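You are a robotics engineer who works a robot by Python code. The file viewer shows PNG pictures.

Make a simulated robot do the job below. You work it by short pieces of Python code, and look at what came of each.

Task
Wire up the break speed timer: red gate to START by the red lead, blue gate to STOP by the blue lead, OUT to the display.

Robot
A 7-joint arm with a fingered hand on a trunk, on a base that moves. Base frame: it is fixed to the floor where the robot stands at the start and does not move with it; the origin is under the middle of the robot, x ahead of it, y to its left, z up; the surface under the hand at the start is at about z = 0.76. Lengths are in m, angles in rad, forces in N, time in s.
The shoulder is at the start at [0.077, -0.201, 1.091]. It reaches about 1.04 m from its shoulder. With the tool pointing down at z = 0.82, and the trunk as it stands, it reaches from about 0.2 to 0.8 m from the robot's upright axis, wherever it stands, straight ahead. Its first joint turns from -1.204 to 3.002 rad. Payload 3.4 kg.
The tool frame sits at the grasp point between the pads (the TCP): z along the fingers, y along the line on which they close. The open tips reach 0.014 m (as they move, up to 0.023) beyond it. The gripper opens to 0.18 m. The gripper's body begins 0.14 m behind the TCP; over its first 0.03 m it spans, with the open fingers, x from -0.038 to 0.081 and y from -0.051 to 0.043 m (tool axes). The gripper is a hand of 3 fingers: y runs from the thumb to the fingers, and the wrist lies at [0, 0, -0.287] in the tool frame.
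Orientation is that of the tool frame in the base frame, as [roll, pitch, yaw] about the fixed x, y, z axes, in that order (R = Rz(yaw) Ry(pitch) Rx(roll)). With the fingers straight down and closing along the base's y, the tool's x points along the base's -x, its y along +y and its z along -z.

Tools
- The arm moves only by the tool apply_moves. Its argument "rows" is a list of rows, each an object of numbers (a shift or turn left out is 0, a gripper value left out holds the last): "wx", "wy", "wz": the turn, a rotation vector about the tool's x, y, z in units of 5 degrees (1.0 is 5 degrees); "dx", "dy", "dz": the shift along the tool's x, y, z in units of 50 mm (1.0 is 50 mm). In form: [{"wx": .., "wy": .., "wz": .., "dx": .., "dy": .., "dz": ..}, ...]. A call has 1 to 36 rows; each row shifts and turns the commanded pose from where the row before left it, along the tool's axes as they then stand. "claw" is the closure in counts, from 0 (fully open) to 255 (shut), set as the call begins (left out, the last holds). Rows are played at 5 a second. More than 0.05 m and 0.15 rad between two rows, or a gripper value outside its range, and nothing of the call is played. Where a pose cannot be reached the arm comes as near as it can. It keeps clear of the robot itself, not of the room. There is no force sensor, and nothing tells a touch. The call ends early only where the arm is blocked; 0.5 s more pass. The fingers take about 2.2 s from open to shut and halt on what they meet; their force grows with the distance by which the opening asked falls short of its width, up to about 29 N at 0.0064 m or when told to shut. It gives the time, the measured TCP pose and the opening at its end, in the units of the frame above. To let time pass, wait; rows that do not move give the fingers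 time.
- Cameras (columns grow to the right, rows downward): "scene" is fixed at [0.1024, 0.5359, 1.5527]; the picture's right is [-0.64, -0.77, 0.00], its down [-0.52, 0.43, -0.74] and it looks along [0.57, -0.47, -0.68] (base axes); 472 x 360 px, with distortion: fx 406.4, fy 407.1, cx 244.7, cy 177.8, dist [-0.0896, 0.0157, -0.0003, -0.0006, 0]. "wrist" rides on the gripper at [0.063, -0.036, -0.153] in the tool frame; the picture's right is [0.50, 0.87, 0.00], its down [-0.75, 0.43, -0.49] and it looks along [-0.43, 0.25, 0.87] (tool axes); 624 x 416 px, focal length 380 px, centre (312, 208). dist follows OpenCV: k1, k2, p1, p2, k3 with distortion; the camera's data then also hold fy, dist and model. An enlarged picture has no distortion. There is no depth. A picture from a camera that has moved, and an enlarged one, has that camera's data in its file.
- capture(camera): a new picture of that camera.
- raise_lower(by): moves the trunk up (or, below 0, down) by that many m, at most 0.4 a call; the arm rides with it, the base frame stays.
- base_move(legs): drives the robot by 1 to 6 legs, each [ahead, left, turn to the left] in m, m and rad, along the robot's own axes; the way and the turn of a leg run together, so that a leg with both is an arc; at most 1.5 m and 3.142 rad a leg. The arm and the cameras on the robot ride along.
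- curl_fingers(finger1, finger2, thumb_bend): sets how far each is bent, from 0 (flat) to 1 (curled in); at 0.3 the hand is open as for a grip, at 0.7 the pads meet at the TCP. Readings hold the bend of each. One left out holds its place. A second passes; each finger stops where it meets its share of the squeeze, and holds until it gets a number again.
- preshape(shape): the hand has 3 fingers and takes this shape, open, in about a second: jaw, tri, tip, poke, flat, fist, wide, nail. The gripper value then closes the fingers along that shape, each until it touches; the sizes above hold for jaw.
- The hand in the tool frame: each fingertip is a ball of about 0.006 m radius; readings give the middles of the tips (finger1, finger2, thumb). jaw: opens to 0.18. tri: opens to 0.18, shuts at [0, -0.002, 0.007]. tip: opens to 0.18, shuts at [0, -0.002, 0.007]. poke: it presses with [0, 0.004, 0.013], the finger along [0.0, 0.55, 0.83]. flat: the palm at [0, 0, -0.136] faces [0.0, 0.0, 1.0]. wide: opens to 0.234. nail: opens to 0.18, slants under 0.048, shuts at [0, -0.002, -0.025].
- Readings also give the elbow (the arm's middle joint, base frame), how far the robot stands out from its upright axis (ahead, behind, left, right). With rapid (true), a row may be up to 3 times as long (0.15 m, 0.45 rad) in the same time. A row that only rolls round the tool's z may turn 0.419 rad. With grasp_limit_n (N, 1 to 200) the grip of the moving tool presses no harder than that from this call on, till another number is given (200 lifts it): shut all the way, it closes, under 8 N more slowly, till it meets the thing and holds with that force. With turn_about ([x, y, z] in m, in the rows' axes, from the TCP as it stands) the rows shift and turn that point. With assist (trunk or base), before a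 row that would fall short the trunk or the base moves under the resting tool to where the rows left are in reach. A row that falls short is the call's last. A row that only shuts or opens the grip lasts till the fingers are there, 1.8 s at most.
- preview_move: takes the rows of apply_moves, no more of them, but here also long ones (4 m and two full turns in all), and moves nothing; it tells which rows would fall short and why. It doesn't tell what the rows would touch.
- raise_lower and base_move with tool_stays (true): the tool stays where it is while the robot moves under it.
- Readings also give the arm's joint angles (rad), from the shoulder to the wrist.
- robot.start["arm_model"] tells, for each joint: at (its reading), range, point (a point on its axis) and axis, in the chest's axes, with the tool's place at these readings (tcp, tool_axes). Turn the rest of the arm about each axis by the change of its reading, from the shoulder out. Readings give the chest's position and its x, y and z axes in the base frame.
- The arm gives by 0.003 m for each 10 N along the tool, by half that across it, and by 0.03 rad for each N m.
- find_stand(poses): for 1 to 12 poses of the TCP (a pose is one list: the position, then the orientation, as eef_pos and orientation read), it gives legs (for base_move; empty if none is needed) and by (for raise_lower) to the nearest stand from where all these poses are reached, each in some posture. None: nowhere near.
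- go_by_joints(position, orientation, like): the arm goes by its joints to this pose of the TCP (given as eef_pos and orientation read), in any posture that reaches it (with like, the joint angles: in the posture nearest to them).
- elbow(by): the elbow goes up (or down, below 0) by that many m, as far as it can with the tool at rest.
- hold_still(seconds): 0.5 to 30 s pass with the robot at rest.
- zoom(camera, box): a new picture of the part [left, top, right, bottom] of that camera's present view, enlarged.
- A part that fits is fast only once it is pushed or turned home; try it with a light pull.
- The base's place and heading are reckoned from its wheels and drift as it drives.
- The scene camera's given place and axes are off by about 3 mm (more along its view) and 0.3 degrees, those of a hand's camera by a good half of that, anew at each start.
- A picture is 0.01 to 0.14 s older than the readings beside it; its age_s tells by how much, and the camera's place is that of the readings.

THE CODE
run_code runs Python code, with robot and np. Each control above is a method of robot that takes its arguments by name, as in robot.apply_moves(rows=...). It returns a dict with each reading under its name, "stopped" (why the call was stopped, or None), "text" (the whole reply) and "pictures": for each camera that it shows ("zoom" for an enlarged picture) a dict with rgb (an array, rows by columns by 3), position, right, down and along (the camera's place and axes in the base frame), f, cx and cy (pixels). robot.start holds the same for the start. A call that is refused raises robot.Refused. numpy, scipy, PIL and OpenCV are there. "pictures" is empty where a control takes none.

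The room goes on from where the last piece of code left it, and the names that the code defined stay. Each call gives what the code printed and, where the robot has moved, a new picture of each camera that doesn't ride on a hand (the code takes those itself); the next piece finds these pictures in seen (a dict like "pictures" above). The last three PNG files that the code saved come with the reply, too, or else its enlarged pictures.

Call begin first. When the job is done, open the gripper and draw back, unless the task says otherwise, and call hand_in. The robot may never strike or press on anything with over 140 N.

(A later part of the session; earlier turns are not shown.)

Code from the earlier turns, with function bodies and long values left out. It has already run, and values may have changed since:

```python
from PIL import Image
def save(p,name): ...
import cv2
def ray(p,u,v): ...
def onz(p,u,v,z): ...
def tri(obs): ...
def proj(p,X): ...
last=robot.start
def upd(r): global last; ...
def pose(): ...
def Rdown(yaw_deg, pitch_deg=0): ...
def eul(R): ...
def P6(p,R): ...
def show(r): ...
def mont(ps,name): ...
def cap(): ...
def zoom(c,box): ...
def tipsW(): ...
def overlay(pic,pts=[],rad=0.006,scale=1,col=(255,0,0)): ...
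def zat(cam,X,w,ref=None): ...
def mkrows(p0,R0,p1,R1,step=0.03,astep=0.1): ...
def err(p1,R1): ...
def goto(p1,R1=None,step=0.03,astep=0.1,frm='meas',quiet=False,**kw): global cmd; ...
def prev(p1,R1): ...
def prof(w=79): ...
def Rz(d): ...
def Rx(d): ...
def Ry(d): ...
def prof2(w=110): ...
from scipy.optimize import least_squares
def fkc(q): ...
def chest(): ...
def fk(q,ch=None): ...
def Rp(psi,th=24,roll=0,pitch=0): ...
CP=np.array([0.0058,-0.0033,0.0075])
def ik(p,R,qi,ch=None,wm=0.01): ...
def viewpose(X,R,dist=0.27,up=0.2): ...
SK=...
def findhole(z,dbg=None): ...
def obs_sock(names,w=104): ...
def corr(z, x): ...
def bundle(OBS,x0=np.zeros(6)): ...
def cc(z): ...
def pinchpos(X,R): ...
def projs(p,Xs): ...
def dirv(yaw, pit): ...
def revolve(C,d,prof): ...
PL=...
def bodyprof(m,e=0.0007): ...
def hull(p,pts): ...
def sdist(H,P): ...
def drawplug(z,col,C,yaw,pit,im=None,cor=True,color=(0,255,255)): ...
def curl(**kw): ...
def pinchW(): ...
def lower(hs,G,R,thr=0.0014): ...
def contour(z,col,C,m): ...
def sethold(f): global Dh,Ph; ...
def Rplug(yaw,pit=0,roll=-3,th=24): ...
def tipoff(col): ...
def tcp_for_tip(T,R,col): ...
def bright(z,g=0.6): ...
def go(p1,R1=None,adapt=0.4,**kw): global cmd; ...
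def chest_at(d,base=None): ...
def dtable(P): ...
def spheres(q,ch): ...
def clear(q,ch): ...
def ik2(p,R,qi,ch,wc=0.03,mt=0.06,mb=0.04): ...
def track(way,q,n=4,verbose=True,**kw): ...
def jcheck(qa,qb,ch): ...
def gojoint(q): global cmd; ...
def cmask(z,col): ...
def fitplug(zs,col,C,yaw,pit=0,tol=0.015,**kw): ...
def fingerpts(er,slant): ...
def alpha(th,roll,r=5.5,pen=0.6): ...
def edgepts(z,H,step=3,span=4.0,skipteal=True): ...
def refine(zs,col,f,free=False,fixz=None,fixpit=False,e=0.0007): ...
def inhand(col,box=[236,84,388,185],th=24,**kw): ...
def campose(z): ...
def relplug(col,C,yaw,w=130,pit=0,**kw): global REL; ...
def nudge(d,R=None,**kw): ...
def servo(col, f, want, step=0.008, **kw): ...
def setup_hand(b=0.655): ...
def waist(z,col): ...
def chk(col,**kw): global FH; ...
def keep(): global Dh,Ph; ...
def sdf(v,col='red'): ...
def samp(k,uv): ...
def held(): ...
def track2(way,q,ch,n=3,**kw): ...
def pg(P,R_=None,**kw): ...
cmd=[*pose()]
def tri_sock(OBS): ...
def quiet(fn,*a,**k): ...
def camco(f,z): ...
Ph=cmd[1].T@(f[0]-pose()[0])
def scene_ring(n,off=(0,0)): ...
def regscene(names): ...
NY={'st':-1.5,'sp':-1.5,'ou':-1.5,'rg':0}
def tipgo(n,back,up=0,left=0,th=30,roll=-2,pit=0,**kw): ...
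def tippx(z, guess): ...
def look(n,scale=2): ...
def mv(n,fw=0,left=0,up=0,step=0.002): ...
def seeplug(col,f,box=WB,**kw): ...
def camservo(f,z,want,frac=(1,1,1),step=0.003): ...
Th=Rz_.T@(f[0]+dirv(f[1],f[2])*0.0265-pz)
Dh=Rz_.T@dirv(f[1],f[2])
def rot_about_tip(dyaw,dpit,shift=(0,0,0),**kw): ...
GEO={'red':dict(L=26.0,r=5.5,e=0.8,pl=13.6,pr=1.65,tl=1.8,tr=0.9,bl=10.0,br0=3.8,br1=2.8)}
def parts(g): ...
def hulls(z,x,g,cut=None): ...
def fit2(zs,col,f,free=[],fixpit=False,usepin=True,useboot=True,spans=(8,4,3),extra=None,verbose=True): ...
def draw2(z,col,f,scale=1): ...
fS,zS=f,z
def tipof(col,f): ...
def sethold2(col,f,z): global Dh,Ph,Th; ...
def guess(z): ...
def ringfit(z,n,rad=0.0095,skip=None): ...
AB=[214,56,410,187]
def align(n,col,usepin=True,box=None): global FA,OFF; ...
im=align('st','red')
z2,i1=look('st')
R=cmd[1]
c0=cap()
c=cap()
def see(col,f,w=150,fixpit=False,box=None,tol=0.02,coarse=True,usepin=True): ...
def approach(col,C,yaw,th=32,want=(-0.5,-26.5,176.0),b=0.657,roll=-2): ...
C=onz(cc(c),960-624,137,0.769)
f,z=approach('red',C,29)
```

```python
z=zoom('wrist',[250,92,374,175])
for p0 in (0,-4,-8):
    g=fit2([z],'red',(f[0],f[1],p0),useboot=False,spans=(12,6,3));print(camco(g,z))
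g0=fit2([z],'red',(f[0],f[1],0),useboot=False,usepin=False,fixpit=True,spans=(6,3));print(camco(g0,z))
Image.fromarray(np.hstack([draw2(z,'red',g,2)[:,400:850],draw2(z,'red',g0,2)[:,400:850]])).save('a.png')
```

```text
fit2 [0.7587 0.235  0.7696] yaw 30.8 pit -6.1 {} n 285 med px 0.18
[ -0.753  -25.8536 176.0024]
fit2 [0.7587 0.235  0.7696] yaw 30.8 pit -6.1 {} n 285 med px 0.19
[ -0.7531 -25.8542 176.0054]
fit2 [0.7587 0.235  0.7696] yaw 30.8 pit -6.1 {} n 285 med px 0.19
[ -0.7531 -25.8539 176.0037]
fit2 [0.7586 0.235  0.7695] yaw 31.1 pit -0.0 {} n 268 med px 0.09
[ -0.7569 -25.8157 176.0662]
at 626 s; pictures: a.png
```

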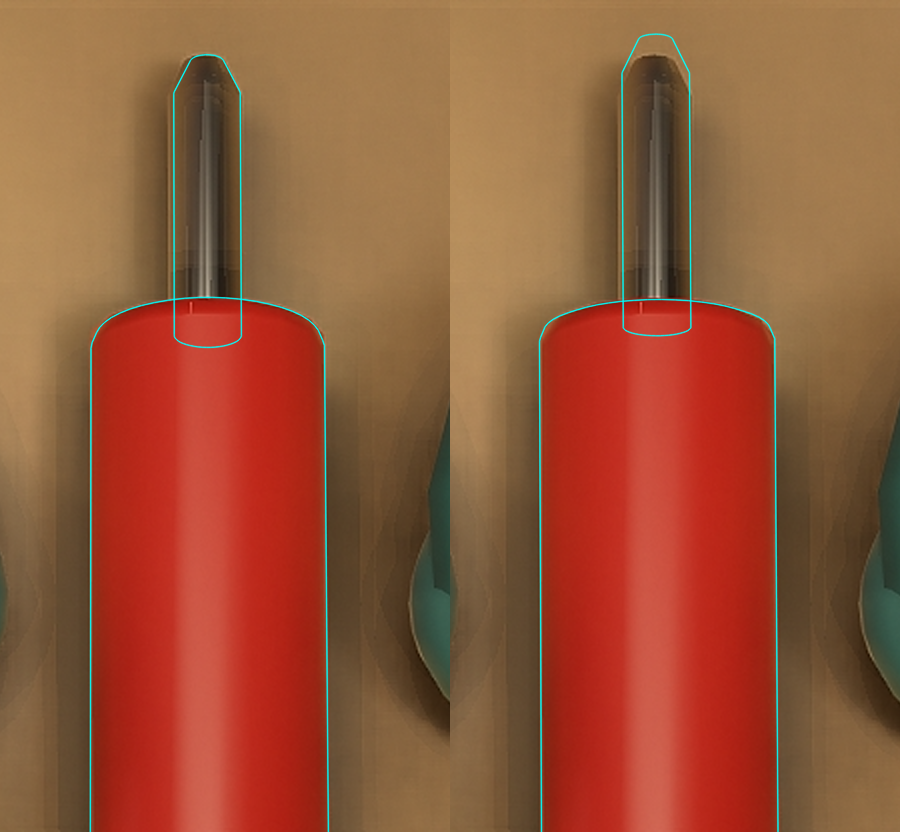

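```python
g1=fit2([z],'red',g0,useboot=False,usepin=False,spans=(4,3))
GT=dict(GEO['red'])
_=fit2([z],'red',g0,useboot=False,fixpit=True,free=['pl','tr'],spans=(14,8,4,3));GEO['redv']=GEO['_last']
_cm=cmask
def cmask(z,col): return _cm(z,col.rstrip('v'))
PL['redv']=PL['red']
def inh(col,box=[244,86,380,177]):
    z=zoom('wrist',box);g=guess(z)
    g=quiet(fitplug,[z],col,g[0],g[1],g[2],tol=0.012,fixpit=True)
    a=fit2([z],col,g,useboot=False,usepin=False,spans=(6,3),verbose=False)
    b=fit2([z],col+'v',g,useboot=False,spans=(8,4,3),verbose=False);t=last['fingertips']
    print(last['time_s'],'body: cam',np.round(camco(a,z),1),'yaw',round(a[1],1),'pit',round(a[2],1),'| with pin: cam',np.round(camco(b,z),1),'yaw',round(b[1],1),'pit',round(b[2],1),'gap',round(np.linalg.norm(np.array(t[0])-t[2])*1000-12,1),'waist',waist(z,col))
    sethold2(col,b,z);return b,z
sethold2('red',g0,z)
upd(robot.apply_moves(rows=[{}],grasp_limit_n=6))
curl(finger1=0.67,thumb_bend=0.67);nudge([0,0,-0.0005])
curl(finger1=0.685,thumb_bend=0.685);f,z=inh('red')
nudge([0,0,-0.0015],step=0.002);f,z0=inh('red');i0=draw2(z0,'redv',f)
for d in [0.005,0.01,0.026]:
    nudge([0,0,d],step=0.003);f,z=inh('red')
mont([i0,draw2(z,'redv',f)],'a.png')
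```

```text
fit2 [0.7587 0.235  0.7695] yaw 30.9 pit -5.7 {} n 189 med px 0.1
fit2 [0.7586 0.235  0.7696] yaw 31.0 pit -0.0 {'pl': 12.48, 'tr': 0.83} n 348 med px 0.12
bend [0.67, 0.74, 0.67] tips [[0.0121, 0.0077, 0.0065], [-0.0071, 0.0039, -0.0248], [-0.0003, -0.0135, 0.0068]] gap 0.0126
bend [0.68, 0.74, 0.69] tips [[0.01, 0.005, 0.0059], [-0.0071, 0.0039, -0.0248], [0.0008, -0.0116, 0.0079]] gap 0.0071
629.1 body: cam [ -0.5 -24.9 177.9] yaw 30.2 pit 1.9 | with pin: cam [ -0.5 -24.9 177.6] yaw 30.0 pit -3.0 gap 7.1 waist (69, 320, 182, 415)
629.6 body: cam [ -0.4 -25.2 177.1] yaw 30.8 pit 1.4 | with pin: cam [ -0.3 -25.1 176.7] yaw 30.5 pit -2.9 gap 7.1 waist (72, 317, 178, 415)
630.6 body: cam [ -0.5 -25.1 178.2] yaw 31.6 pit -3.3 | with pin: cam [ -0.4 -25.  177.6] yaw 31.8 pit 2.0 gap 7.1 waist (69, 321, 181, 415)
631.8 body: cam [ -0.5 -25.2 178.3] yaw 31.4 pit -3.6 | with pin: cam [ -0.6 -23.4 170.2] yaw 31.4 pit 2.2 gap 7.1 waist (69, 321, 180, 415)
Traceback (most recent call last):
  File "code105", line 21, in <module>
    nudge([0,0,d],step=0.003);f,z=inh('red')
                                  ~~~^^^^^^^
  File "code105", line 10, in inh
    g=quiet(fitplug,[z],col,g[0],g[1],g[2],tol=0.012,fixpit=True)
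  File "code82", line 4, in quiet
    with contextlib.redirect_stdout(io.StringIO()): return fn(*a,**k)
                                                           ~~^^^^^^^^
  File "code46", line 12, in fitplug
    raise Exception('fit far from guess')
Exception: fit far from guess
at 634 s; pictures: scene, bad.png
```

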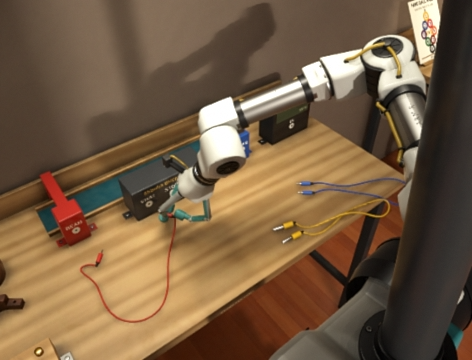

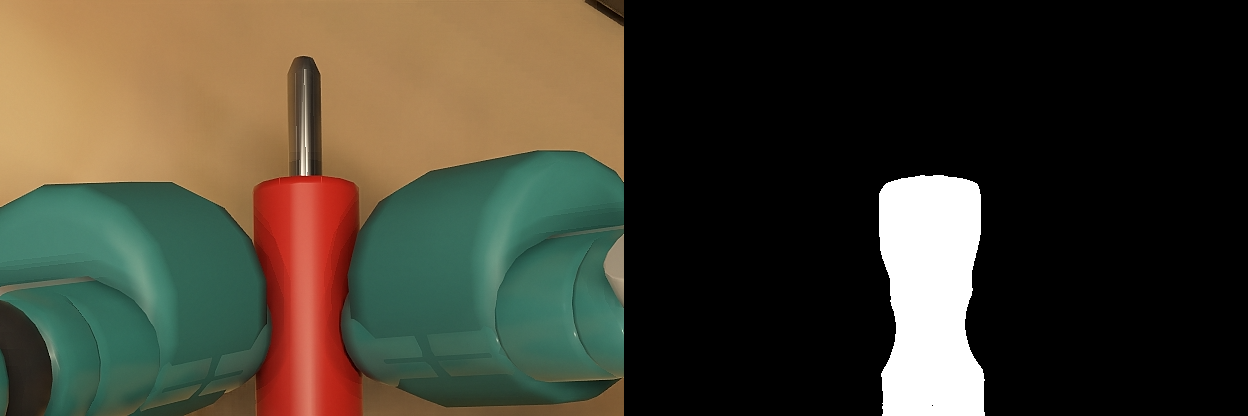

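```python
def inh(col,box=[232,84,392,191],g=None):
    z=zoom('wrist',box);g=g or guess(z)
    g=quiet(fitplug,[z],col,g[0],g[1],g[2],tol=0.015,fixpit=True)
    a=fit2([z],col,g,useboot=False,usepin=False,spans=(6,3),verbose=False)
    b=fit2([z],col,g,useboot=False,spans=(12,6,3),verbose=False);t=last['fingertips']
    print(last['time_s'],'body: cam',np.round(camco(a,z),1),'yaw',round(a[1],1),'pit',round(a[2],1),'| with pin: cam',np.round(camco(b,z),1),'yaw',round(b[1],1),'pit',round(b[2],1),'gap',round(np.linalg.norm(np.array(t[0])-t[2])*1000-12,1),'waist',waist(z,col))
    sethold2(col,b,z);return b,z
f,z=inh('red',g=(pinchW()+[0.002,0.001,-0.001],31,0))
f,z=inh('red')
Image.fromarray(draw2(z,'red',f,1.6)).save('a.png')
zs=zat('scene',f[0],50);Image.fromarray(cv2.resize(np.asarray(zs['rgb']).astype(np.uint8),None,fx=2,fy=2,interpolation=cv2.INTER_CUBIC)).save('b.png')
```

```text
634.0 body: cam [ -0.5 -25.3 178.6] yaw 31.9 pit 2.6 | with pin: cam [ -0.5 -25.2 178. ] yaw 32.0 pit 1.4 gap 7.1 waist (59, 283, 162, 379)
634.0 body: cam [ -0.5 -25.3 178.5] yaw 31.9 pit 2.3 | with pin: cam [ -0.5 -25.2 178. ] yaw 32.0 pit 1.4 gap 7.1 waist (59, 283, 162, 380)
at 634 s; pictures: a.png, b.png
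```

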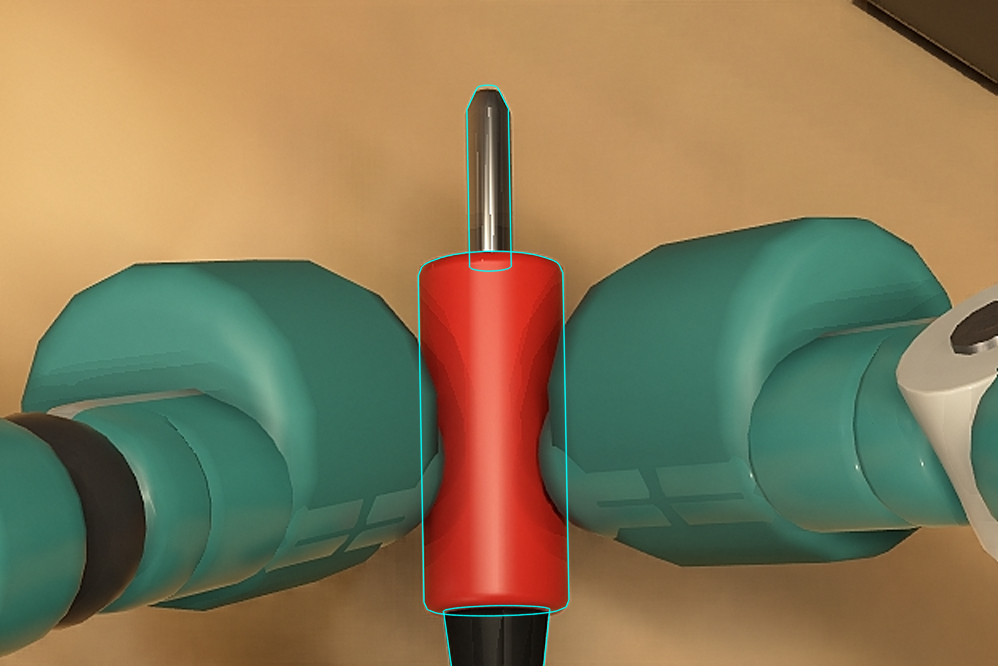

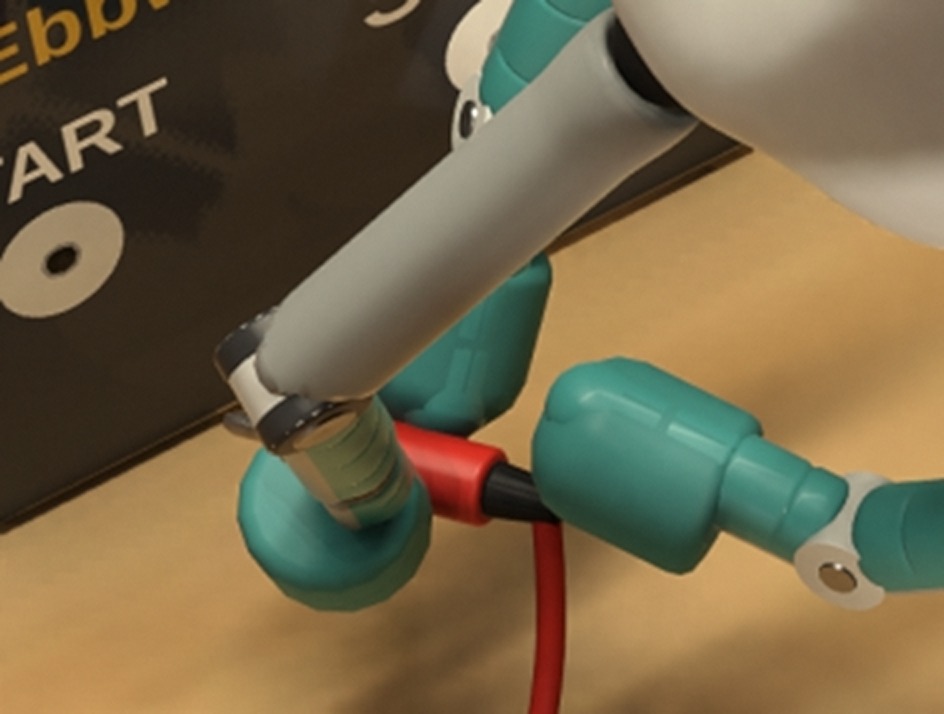

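```python
f=(f[0],f[1],0.3);sethold2('red',f,z)
PTC=np.array([0.0643,-0.0353,-0.1580])
def retool(): # hold in terms of the true tool frame
    pass
f,z=inh('red');f=(f[0],f[1],0.3);sethold2('red',f,z)
tipgo('st',0.025,th=32,step=0.006,astep=0.045)
tipgo('st',0.008,th=32,step=0.005);upd(robot.hold_still(seconds=0.6))
im=align('st','red');z2,i1=look('st');mont([im,i1],'a.png')
```

```text
634.0 body: cam [ -0.5 -25.3 178.6] yaw 31.9 pit 2.5 | with pin: cam [ -0.5 -25.2 178. ] yaw 32.0 pit 1.4 gap 7.1 waist (59, 282, 162, 379)
at [0.7555 0.2562 0.8121] err mm [-0.8  0.9 -0.5] deg [-0.07  0.14 -0.04] w 0.0045
at [0.7739 0.2544 0.813 ] err mm [ 0.6 -0.5  0.4] deg [-0.07  0.14 -0.04] w 0.0045
639.9 tip-ring fwd,left,up [-7.6 -1.4  0.3] dyaw 0.1 pit 0.0 cam [ -0.5 -25.  177.5] ring [0.8192 0.2526 0.8093] 0.12 gap 7.1
639.9 ring (array([278.5, 158.3]), array([ 87.1, 242.1])) gap 0.0045
at 640 s; pictures: scene, a.png
```

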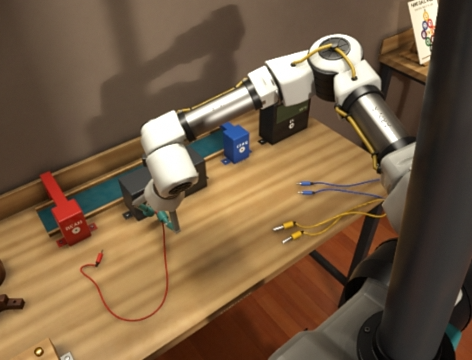

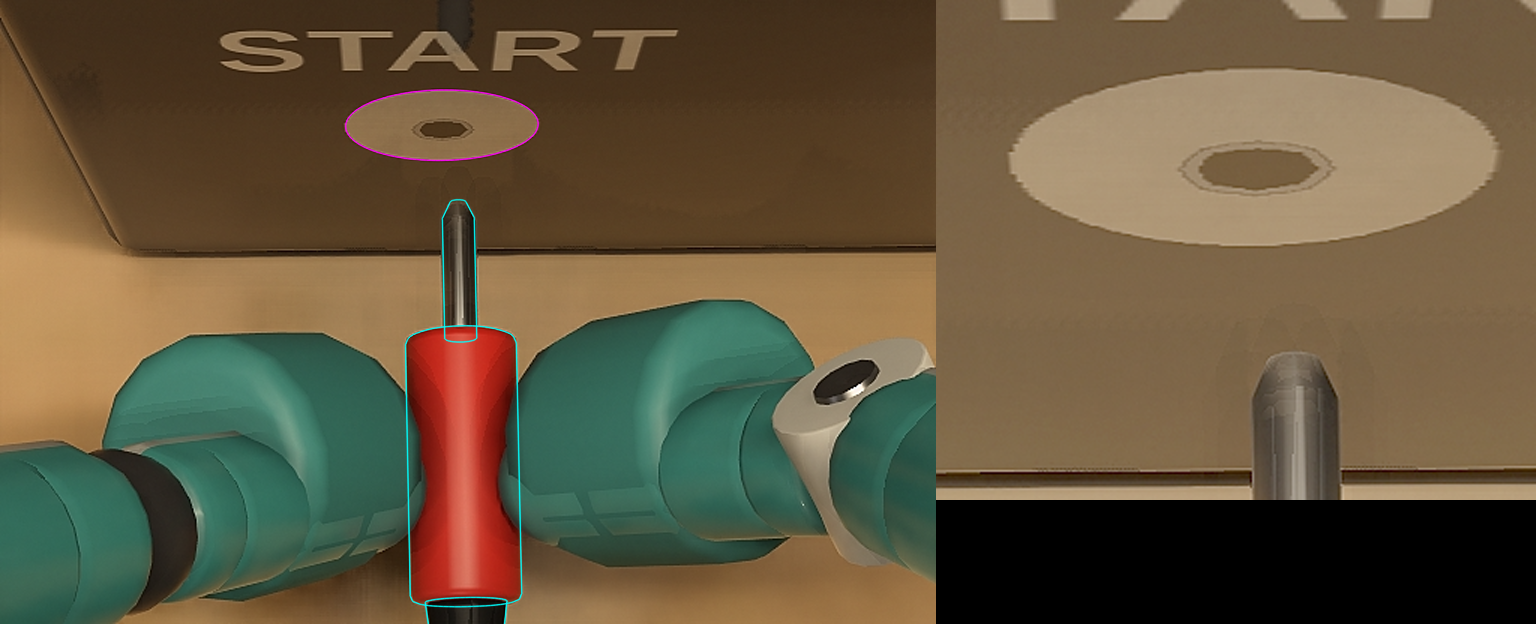

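```python
mv('st',2.0,1.4,0);im=align('st','red')
mv('st',-OFF[0]-2.5,-OFF[1],0);im=align('st','red');z2,i1=look('st');mont([im,i1],'a.png')
```

```text
641.0 tip-ring fwd,left,up [-6.  -0.6 -1. ] dyaw -0.0 pit -1.2 cam [ -0.5 -25.  177.5] ring [0.8185 0.2538 0.8082] 0.12 gap 7.1
642.3 tip-ring fwd,left,up [-2.4 -0.3 -0.6] dyaw -0.1 pit -1.3 cam [ -0.5 -25.  177.5] ring [0.818  0.2529 0.8084] 0.11 gap 7.1
642.3 ring None gap 0.0045
at 642 s; pictures: scene, a.png
```

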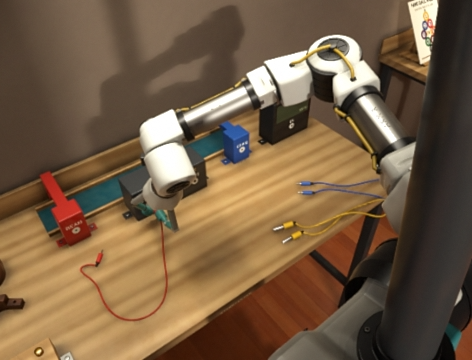

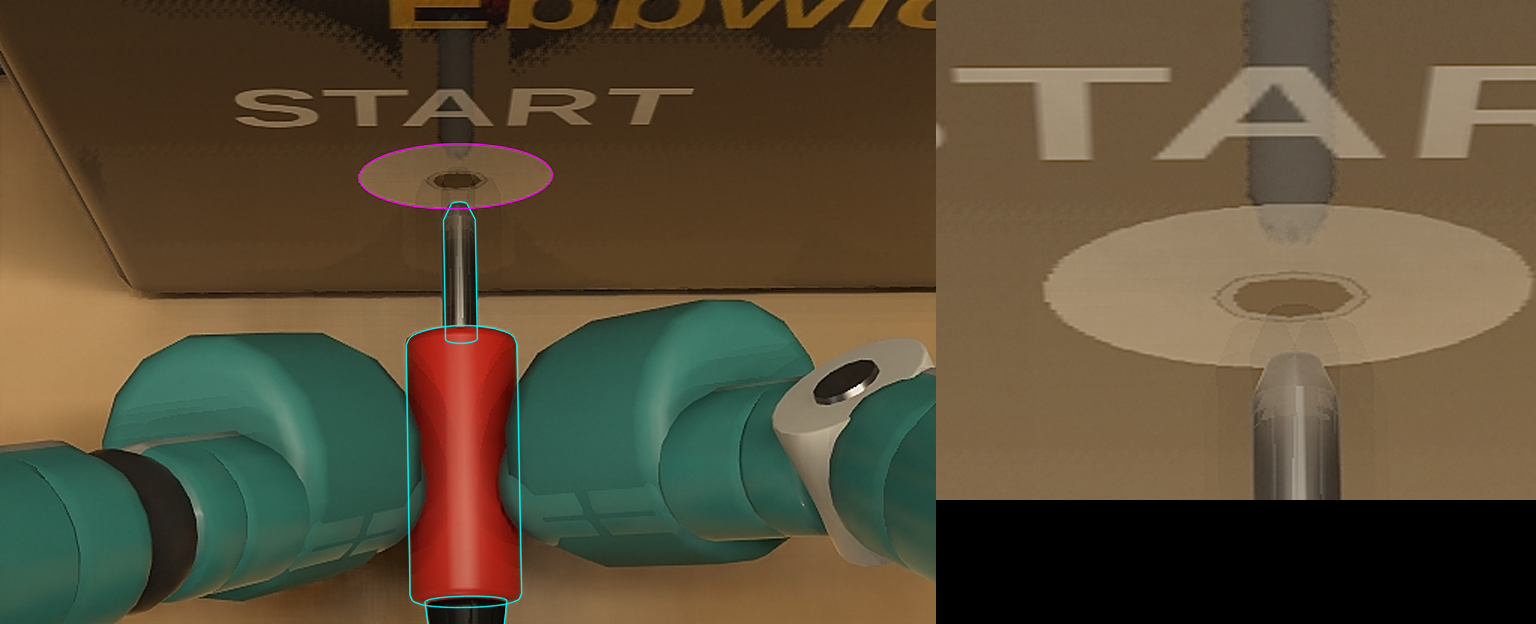

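```python
def depth(n,col,ref=None):
    # how far the body's front is from the ring, from one picture
    z=zoom('wrist',AB);f=fit2([z],col,guess(z),useboot=False,usepin=False,spans=(10,6,3),verbose=False)
    X,circ,rs=ringfit(z,n,skip=hulls(cc(z),np.r_[f[0],f[1]/1000,f[2]/1000],GEO[col])[1]);t=last['fingertips']
    off=Rz(NY[n]).T@(tipof(col,f)-X)*1000;cm=camco(f,z)
    print(last['time_s'],'tip-ring',np.round(off,1),'dyaw',round(f[1]-NY[n],1),'pit',round(f[2],1),'cam',np.round(cm,1),'gap',round(np.linalg.norm(np.array(t[0])-t[2])*1000-12,1),'err',np.round(err(*cmd)[0]*1000,1))
    im=draw2(z,col,f,1.3);cv2.polylines(im,[np.round(((circ+.5)*1.3-.5)*8).astype(np.int32)],True,(255,0,255),1,cv2.LINE_AA,3)
    return f,z,im,off,cm
mv('st',2.5,0.3,0.7);f,z,i0,off,cm0=depth('st','red')
for i in range(6):
    mv('st',1.2);f,z,im,off,cm=depth('st','red')
    if cm[1]-cm0[1]>0.7: break
mont([i0,im],'a.png')
```

```text
643.6 tip-ring [0.1 0.5 0.8] dyaw 0.1 pit 1.3 cam [ -0.5 -25.1 177.8] gap 7.1 err [-1.  -0.1 -0.8]
644.7 tip-ring [0.8 1.  1. ] dyaw 0.0 pit 1.8 cam [ -0.5 -25.1 177.9] gap 7.1 err [-1.7 -0.2 -0.9]
645.6 tip-ring [ 2.  -0.1  1.7] dyaw -2.2 pit 3.7 cam [ -0.4 -24.8 177.7] gap 7.1 err [-1.1  0.3 -1.5]
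646.8 tip-ring [ 2.8 -0.1  0.3] dyaw -1.9 pit 0.3 cam [ -0.5 -24.3 178.2] gap 6.3 err [-0.   0.3  0.3]
at 647 s; pictures: scene, a.png
```

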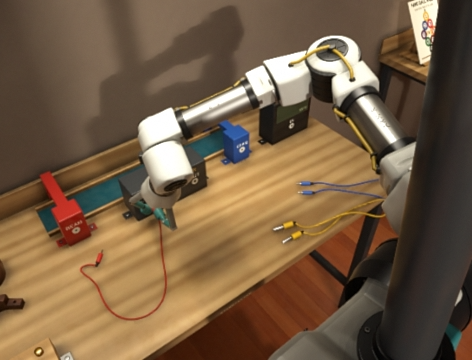

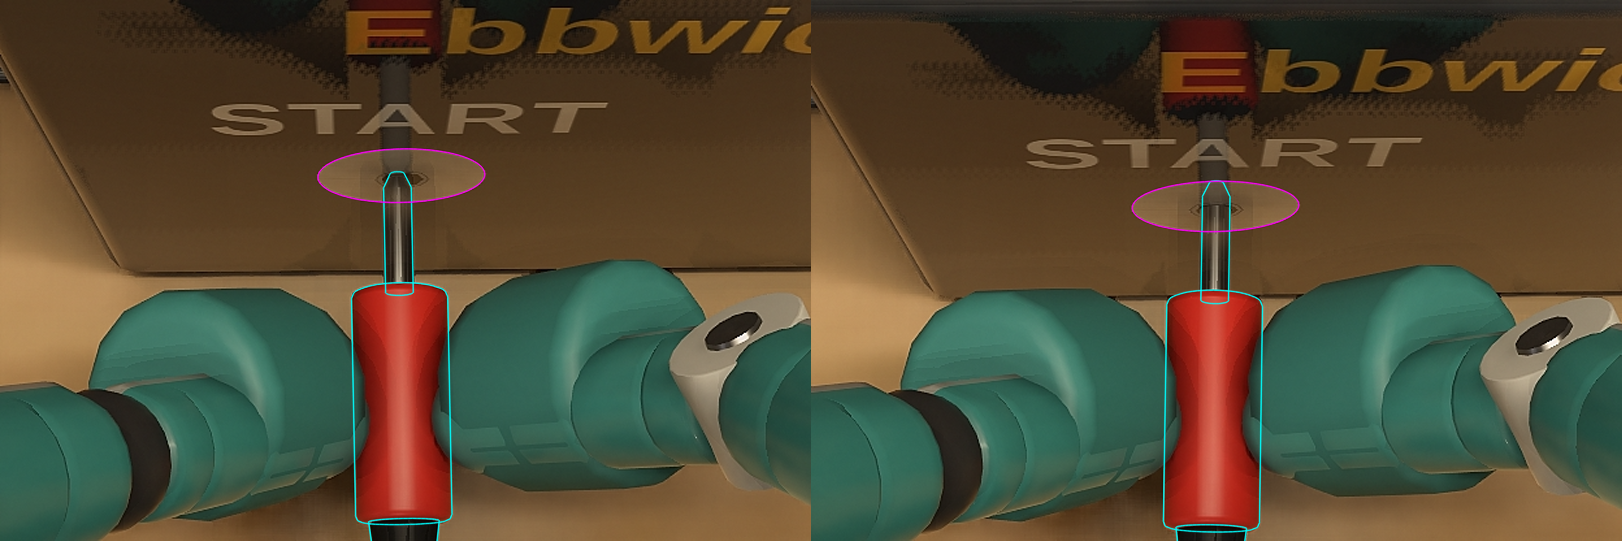

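```python
mv('st',0.7);f,z,im,off,cm=depth('st','red')
curl(finger1=0.657,thumb_bend=0.657);upd(robot.hold_still(seconds=0.7))
def hang(n,col,f,box=[220,70,404,193]):
    # plug in the socket: its axis must pass through the ring's centre
    z=zoom('wrist',box);w=cc(z)
    g=quiet(fitplug,[z],col,f[0],f[1],f[2],tol=0.025,fixpit=True)
    g=fit2([z],col,g,useboot=False,usepin=False,spans=(8,4,3),verbose=False)
    X,circ,rs=ringfit(z,n,skip=hulls(w,np.r_[g[0],g[1]/1000,g[2]/1000],GEO[col])[1])
    v=X-g[0];pit=np.degrees(np.arctan2(v[2],np.hypot(*v[:2])));ins=GEO[col]['L']/2+GEO[col]['pl']-np.linalg.norm(v)*1000
    t=last['fingertips']
    print(last['time_s'],'cam',np.round(camco(g,z),1),'dyaw',round(g[1]-NY[n],1),'pit fit',round(g[2],1),'pit by ring',round(pit,1),'in by',round(ins,1),'gap',round(np.linalg.norm(np.array(t[0])-t[2])*1000-12,1),'err',np.round(err(*cmd)[0]*1000,1))
    im=draw2(z,col,g,1.3);cv2.polylines(im,[np.round(((circ+.5)*1.3-.5)*8).astype(np.int32)],True,(255,0,255),1,cv2.LINE_AA,3)
    return (g[0],g[1],pit),z,im
f,z,i0=hang('st','red',(f[0]-[0,0,0.003],f[1],8))
Image.fromarray(i0).save('a.png')
```

```text
647.5 tip-ring [ 2.6 -0.1  1.7] dyaw -1.7 pit 2.2 cam [ -0.5 -24.3 177.8] gap 6.3 err [-0.7  0.3  0.3]
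bend [0.65, 0.74, 0.65] tips [[0.0155, 0.0083, 0.0074], [-0.0071, 0.0039, -0.0248], [0.0001, -0.0184, 0.0067]] gap 0.0188
649.1 cam [ -0.6 -23.5 184.1] dyaw -0.5 pit fit 14.4 pit by ring 14.1 in by 2.0 gap 18.8 err [-0.6 -1.1  0. ]
at 649 s; pictures: scene, a.png
```

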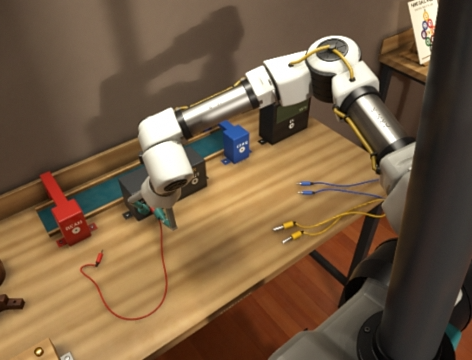

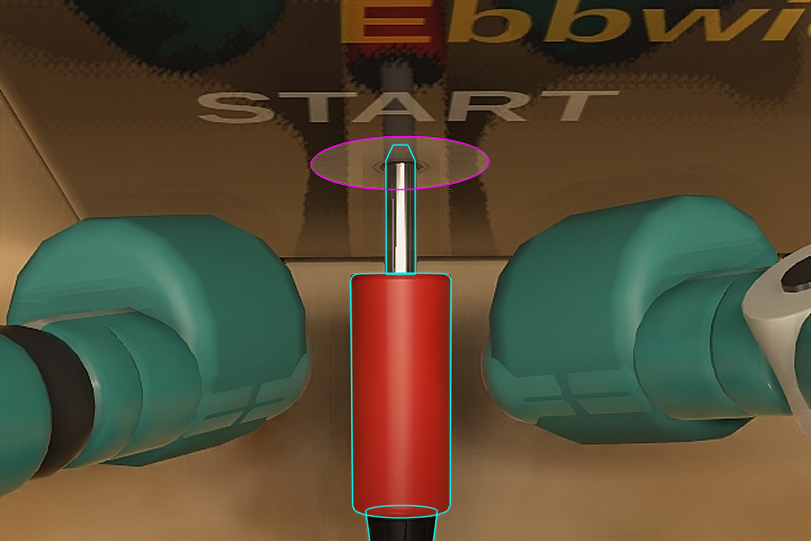

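```python
camservo(f,z,[-0.5,-28.0,178]);upd(robot.hold_still(seconds=0.4));f,z,im=hang('st','red',f)
camservo(f,z,[-0.5,-28.0,172.8]);upd(robot.hold_still(seconds=0.4));f,z,im=hang('st','red',f)
curl(finger1=0.672,thumb_bend=0.672);f,z,i0=hang('st','red',f)
Image.fromarray(i0).save('a.png')
```

```text
move [-4.3  0.1 -6.2]
Traceback (most recent call last):
  File "code111", line 2, in <module>
    camservo(f,z,[-0.5,-28.0,178]);upd(robot.hold_still(seconds=0.4));f,z,im=hang('st','red',f)
                                       ~~~~~~~~~~~~~~~~^^^^^^^^^^^^^
Refused: 0.4 is not a number from 0.5 to 30
at 650 s; pictures: scene
```

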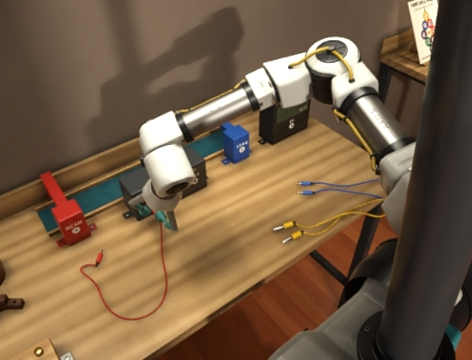

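```python
f,z,im=hang('st','red',f)
camservo(f,z,[-0.5,-28.0,172.8]);upd(robot.hold_still(seconds=0.5));f,z,im=hang('st','red',f)
curl(finger1=0.672,thumb_bend=0.672);f,z,i0=hang('st','red',f)
Image.fromarray(i0).save('a.png')
```

```text
650.2 cam [ -0.7 -27.6 177.9] dyaw -0.8 pit fit 6.2 pit by ring 13.5 in by 2.6 gap 18.8 err [-0.8 -0.8 -0.4]
  move [-0.2  0.  -5.1]
651.4 cam [ -0.4 -27.7 173.7] dyaw -0.3 pit fit 12.0 pit by ring 15.0 in by 2.1 gap 18.8 err [-0.2 -0.1  0.3]
bend [0.67, 0.74, 0.67] tips [[0.0111, 0.0067, 0.0068], [-0.0071, 0.0039, -0.0248], [0.0, -0.0132, 0.0069]] gap 0.0108
652.2 cam [ -0.5 -27.4 173. ] dyaw -0.7 pit fit 11.6 pit by ring 12.6 in by 2.0 gap 10.8 err [-0.1 -0.1  0.4]
at 652 s; pictures: scene, a.png
```

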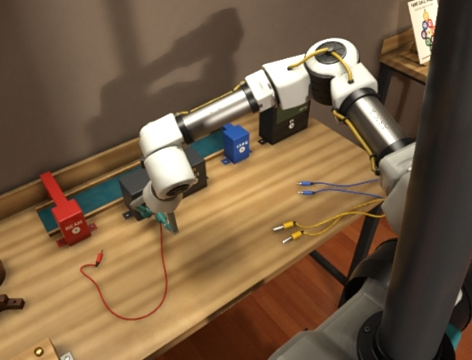

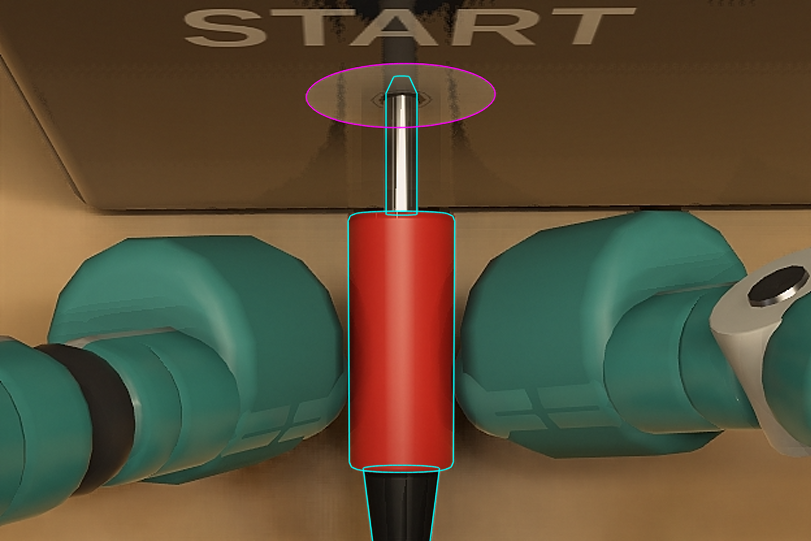

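```python
curl(finger1=0.683,thumb_bend=0.683);f,z,i0=hang('st','red',f)
nudge(dirv(-1.5,13)*0.001);f,z,i0=hang('st','red',f)
sethold2('red',f,z)
rot_about_tip(0.3,-6,(0.0004,0,0));f,z,im=hang('st','red',(f[0]+[0,0,0.0025],f[1],7))
sethold2('red',f,z)
mont([i0,im],'a.png')
```

```text
bend [0.67, 0.74, 0.68] tips [[0.0106, 0.0072, 0.0079], [-0.0071, 0.0039, -0.0248], [-0.0001, -0.0099, 0.0067]] gap 0.0082
653.3 cam [  0.4 -26.6 174. ] dyaw 2.7 pit fit 14.3 pit by ring 14.4 in by 1.0 gap 8.2 err [-0.1 -0.2  0.3]
653.7 cam [  0.5 -26.7 172.6] dyaw 0.8 pit fit 8.7 pit by ring 11.4 in by 1.8 gap 8.2 err [-0.6  0.1 -0. ]
655.1 cam [  0.5 -26.9 175.2] dyaw 2.2 pit fit 9.5 pit by ring 11.4 in by 1.2 gap 8.2 err [ 0.1 -0.6  0.3]
at 655 s; pictures: scene, a.png
```

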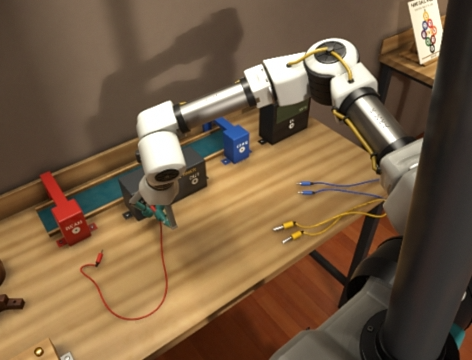

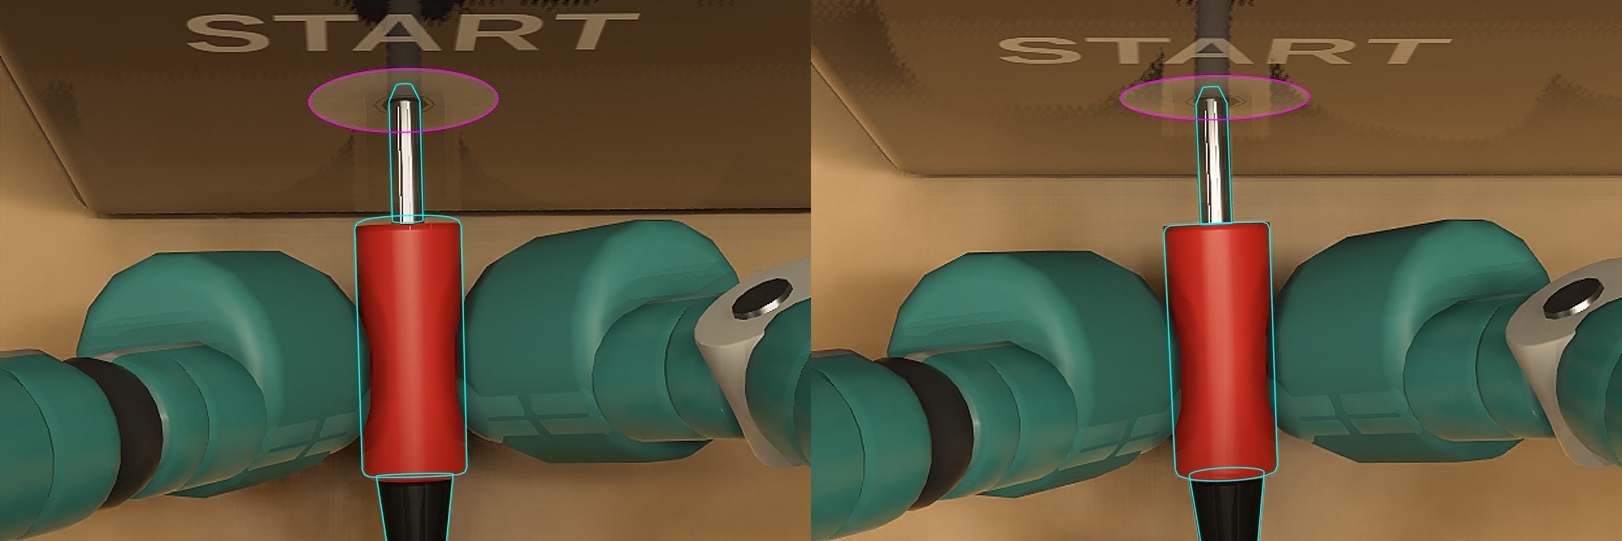

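```python
rot_about_tip(-2.0,-8,(0.001,0,0));f,z,i0=hang('st','red',(f[0]+[0,0,0.0035],f[1]-2,1));sethold2('red',f,z)
mv('st',1.2);f,z,im=hang('st','red',f)
upd(robot.apply_moves(rows=[{}],grasp_limit_n=10));curl(finger1=0.69,thumb_bend=0.69);f,z,im=hang('st','red',f)
mv('st',1.5);f,z,im=hang('st','red',f)
mont([i0,im],'a.png')
```

```text
656.5 cam [  0.5 -26.6 174.7] dyaw -0.6 pit fit 1.0 pit by ring 75.7 in by -45.8 gap 8.2 err [-0.4 -0.4 -0. ]
Traceback (most recent call last):
  File "code114", line 3, in <module>
    mv('st',1.2);f,z,im=hang('st','red',f)
                        ~~~~^^^^^^^^^^^^^^
  File "code110", line 7, in hang
    g=quiet(fitplug,[z],col,f[0],f[1],f[2],tol=0.025,fixpit=True)
  File "code82", line 4, in quiet
    with contextlib.redirect_stdout(io.StringIO()): return fn(*a,**k)
                                                           ~~^^^^^^^^
  File "code46", line 12, in fitplug
    raise Exception('fit far from guess')
Exception: fit far from guess
at 657 s; pictures: scene, bad.png
```

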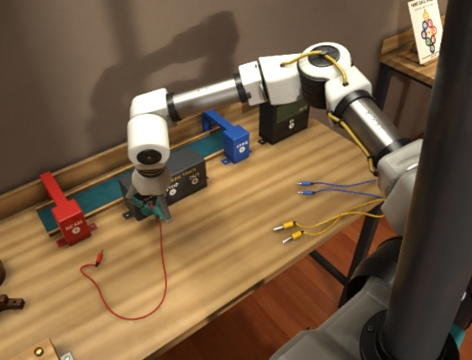

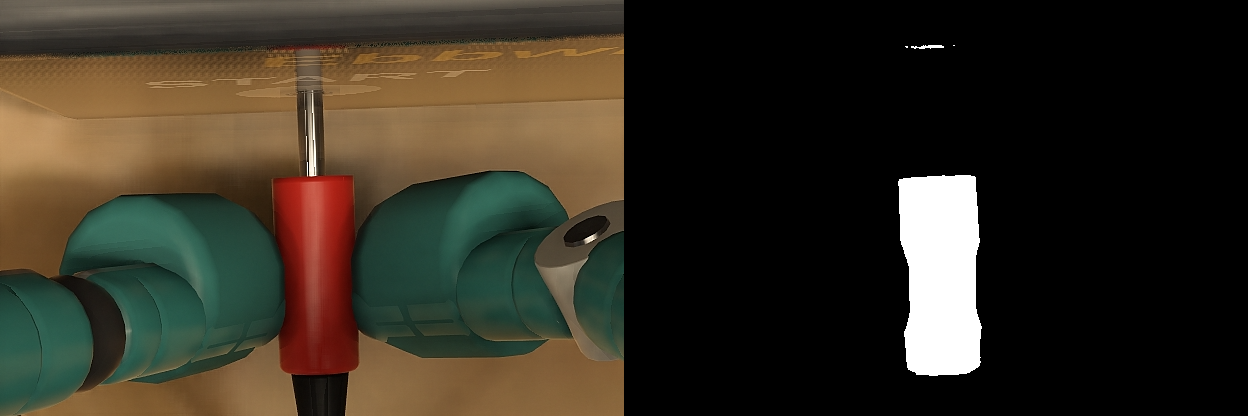

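```python
def mon(col,f,box=[220,70,404,193]):
    z=zoom('wrist',box)
    try:
        g=quiet(fitplug,[z],col,f[0],f[1],f[2],tol=0.025,fixpit=True);g=fit2([z],col,g,useboot=False,usepin=False,spans=(8,4,3),verbose=False)
    except Exception as e: print('fit failed',e);g=f
    t=last['fingertips']
    print(last['time_s'],'cam',np.round(camco(g,z),1),'yaw',round(g[1],1),'pit',round(g[2],1),'at',g[0],'gap',round(np.linalg.norm(np.array(t[0])-t[2])*1000-12,1),'err',np.round(err(*cmd)[0]*1000,1),'waist',waist(z,col))
    return g,z,bright(z,0.75)[:,130:500]
f=(SK['st']-dirv(-1.5,0)*0.0245,-2,0);ims=[]
f,z,im=mon('red',f)
upd(robot.apply_moves(rows=[{}],grasp_limit_n=10));curl(finger1=0.69,thumb_bend=0.69);f,z,im=mon('red',f);ims.append(im)
for i in range(3):
    mv('st',1.5);f,z,im=mon('red',f);ims.append(im)
mont(ims,'a.png')
```

```text
657.5 cam [  0.5 -26.2 174.8] yaw -1.4 pit 1.8 at [0.7953 0.2547 0.8068] gap 8.2 err [-0.8  0.2 -0.9] waist (66, 300, 178, 367)
bend [0.66, 0.74, 0.69] tips [[0.0093, 0.009, 0.0088], [-0.0071, 0.0039, -0.0248], [0.0, -0.0082, 0.007]] gap 0.0076
659.1 cam [  2.3 -25.3 177.3] yaw 2.7 pit 0.1 at [0.794  0.2526 0.8045] gap 7.6 err [-0.5 -0.1 -1. ] waist (60, 308, 192, 371)
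660.2 cam [  2.  -25.2 177.7] yaw 0.5 pit 0.2 at [0.7953 0.2535 0.8043] gap 6.7 err [-0.5 -0.2 -0.9] waist (60, 302, 192, 374)
661.2 cam [  2.1 -24.5 178.2] yaw 1.3 pit -0.3 at [0.7968 0.2526 0.8035] gap 7.5 err [-0.9 -0.6 -1.3] waist (60, 275, 197, 377)
662.1 cam [  2.2 -24.4 178. ] yaw 1.0 pit -0.4 at [0.7967 0.2523 0.8054] gap 7.5 err [-2.4 -0.4 -1.4] waist (59, 308, 197, 379)
at 662 s; pictures: scene, a.png
```

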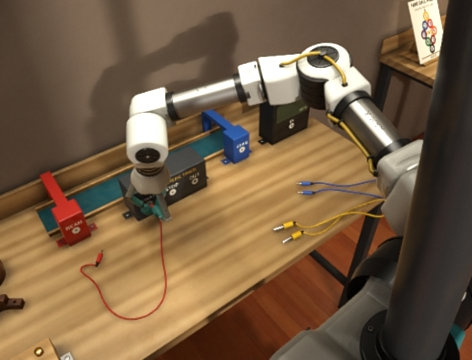

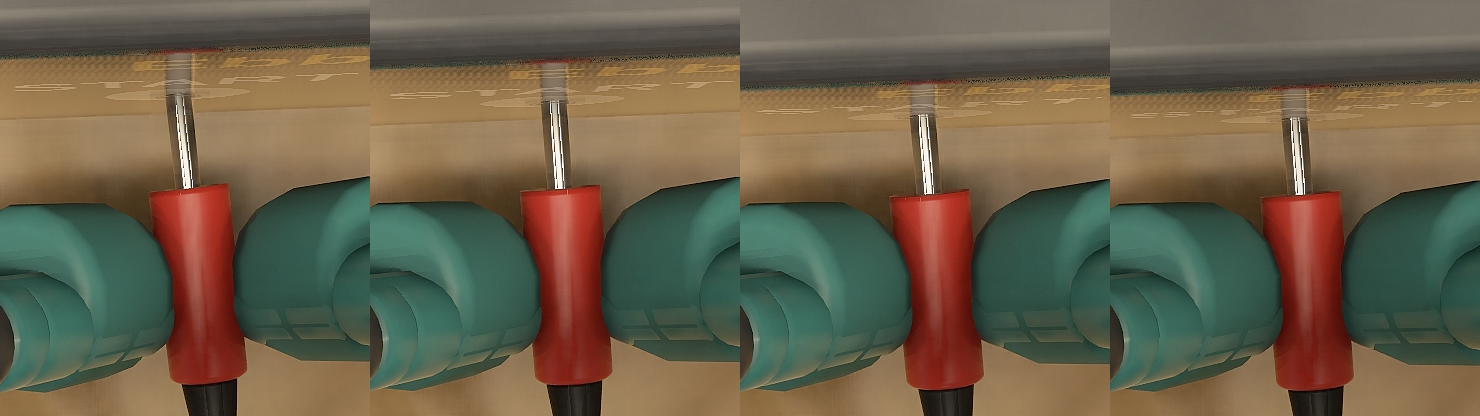

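```python
ims=[]
mv('st',0,0.8,2.5);f,z,im=mon('red',f);ims.append(im)
for i in range(3):
    mv('st',1.5);f,z,im=mon('red',f);ims.append(im)
    if camco(f,z)[2]>180.5: break
mont(ims,'a.png')
```

```text
663.4 cam [  2.2 -24.5 177.1] yaw -0.9 pit -0.7 at [0.7971 0.253  0.8079] gap 7.5 err [-0.9 -0.1 -1.6] waist (59, 311, 195, 379)
664.3 cam [  2.2 -24.1 177.3] yaw -1.7 pit 0.5 at [0.7971 0.2534 0.8076] gap 7.9 err [-3.6  0.5 -1.5] waist (59, 310, 197, 382)
665.3 cam [  2.2 -24.1 177.4] yaw -2.1 pit -0.1 at [0.8003 0.2545 0.8071] gap 7.9 err [-1.3  0.1 -1.2] waist (59, 298, 197, 383)
666.3 cam [  2.3 -23.6 177.3] yaw -2.7 pit 0.2 at [0.801  0.2553 0.8071] gap 7.9 err [-2.3  1.  -0.6] waist (59, 301, 200, 387)
at 666 s; pictures: scene, a.png
```

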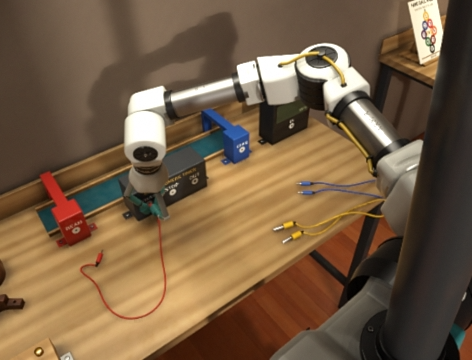

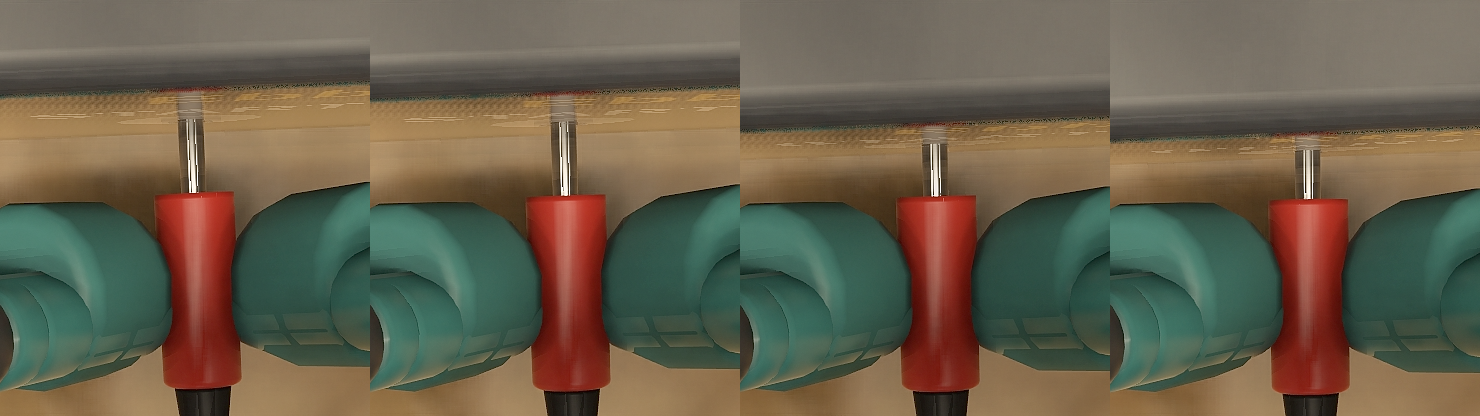

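```python
ims=[]
for i in range(4):
    mv('st',1.5);f,z,im=mon('red',f);ims.append(im)
    if camco(f,z)[2]>180.5: break
mont(ims,'a.png')
```

```text
667.4 cam [  2.5 -23.3 177.6] yaw -2.9 pit -0.2 at [0.801  0.2548 0.8086] gap 7.5 err [-2.5  0.9 -0.9] waist (58, 310, 203, 389)
668.5 cam [  2.5 -22.4 178.3] yaw -2.1 pit -0.9 at [0.8002 0.2532 0.8064] gap 6.9 err [-1.8  0.6 -1.9] waist (57, 310, 211, 396)
669.7 cam [  2.7 -21.3 179.2] yaw -3.1 pit -1.2 at [0.8004 0.2545 0.8056] gap 6.9 err [-1.5  1.  -1.6] waist (56, 308, 219, 403)
670.8 cam [  2.6 -20.3 179.6] yaw -2.7 pit -1.7 at [0.801  0.2537 0.8056] gap 6.9 err [-4.8  0.7 -0.1] waist (53, 316, 228, 411)
at 671 s; pictures: scene, a.png
```

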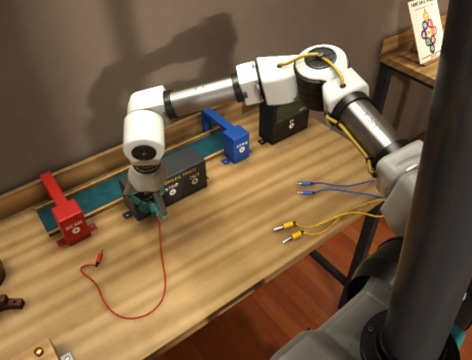

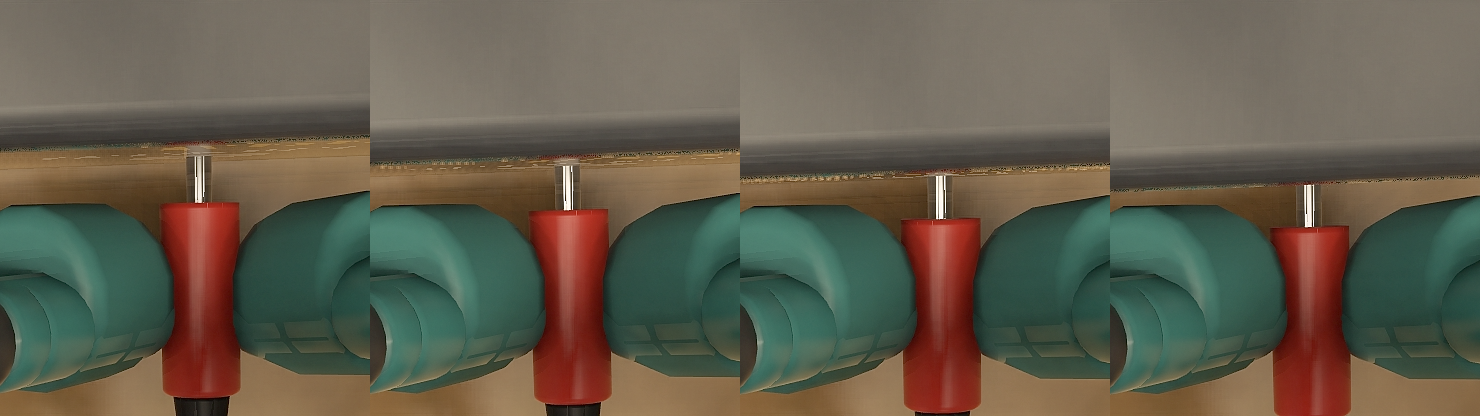

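```python
mv('st',-2);curl(finger1=0.655,thumb_bend=0.655)
P=cmd[0]+cmd[1]@CP;R=Rp(-1.5,30,-2)
pg(P+[-0.012,0,0.02],adapt=0,step=0.005);pg([0.775,0.2535,0.835],R,step=0.005,astep=0.05);upd(robot.hold_still(seconds=0.5))
f=(SK['st']-dirv(-1.5,0)*0.019,-1.5,2)
f,z,im=hang('st','red',f,box=[220,60,404,183]);mont([cap(),im],'a.png');save(zat('scene',SK['st']+[-0.03,0,-0.01],70),'b.png')
```

```text
bend [0.65, 0.74, 0.65] tips [[0.0144, 0.0097, 0.008], [-0.0071, 0.0039, -0.0248], [-0.0005, -0.0182, 0.0072]] gap 0.0196
at [0.7844 0.2577 0.8321] err mm [-1.1 -0.6 -2.2] deg [ 0.03 -0.11 -0.09] w 0.0154
at [0.7663 0.2539 0.8381] err mm [ 0.8 -0.  -0.1] deg [ 0.04  0.04 -0.35] w 0.0154
676.1 cam [ -4.3 -49.2 204.8] dyaw -1.0 pit fit 2.2 pit by ring 7.1 in by 8.8 gap 19.4 err [ 0.4 -0.2 -0. ]
at 676 s; pictures: scene, a.png, b.png
```

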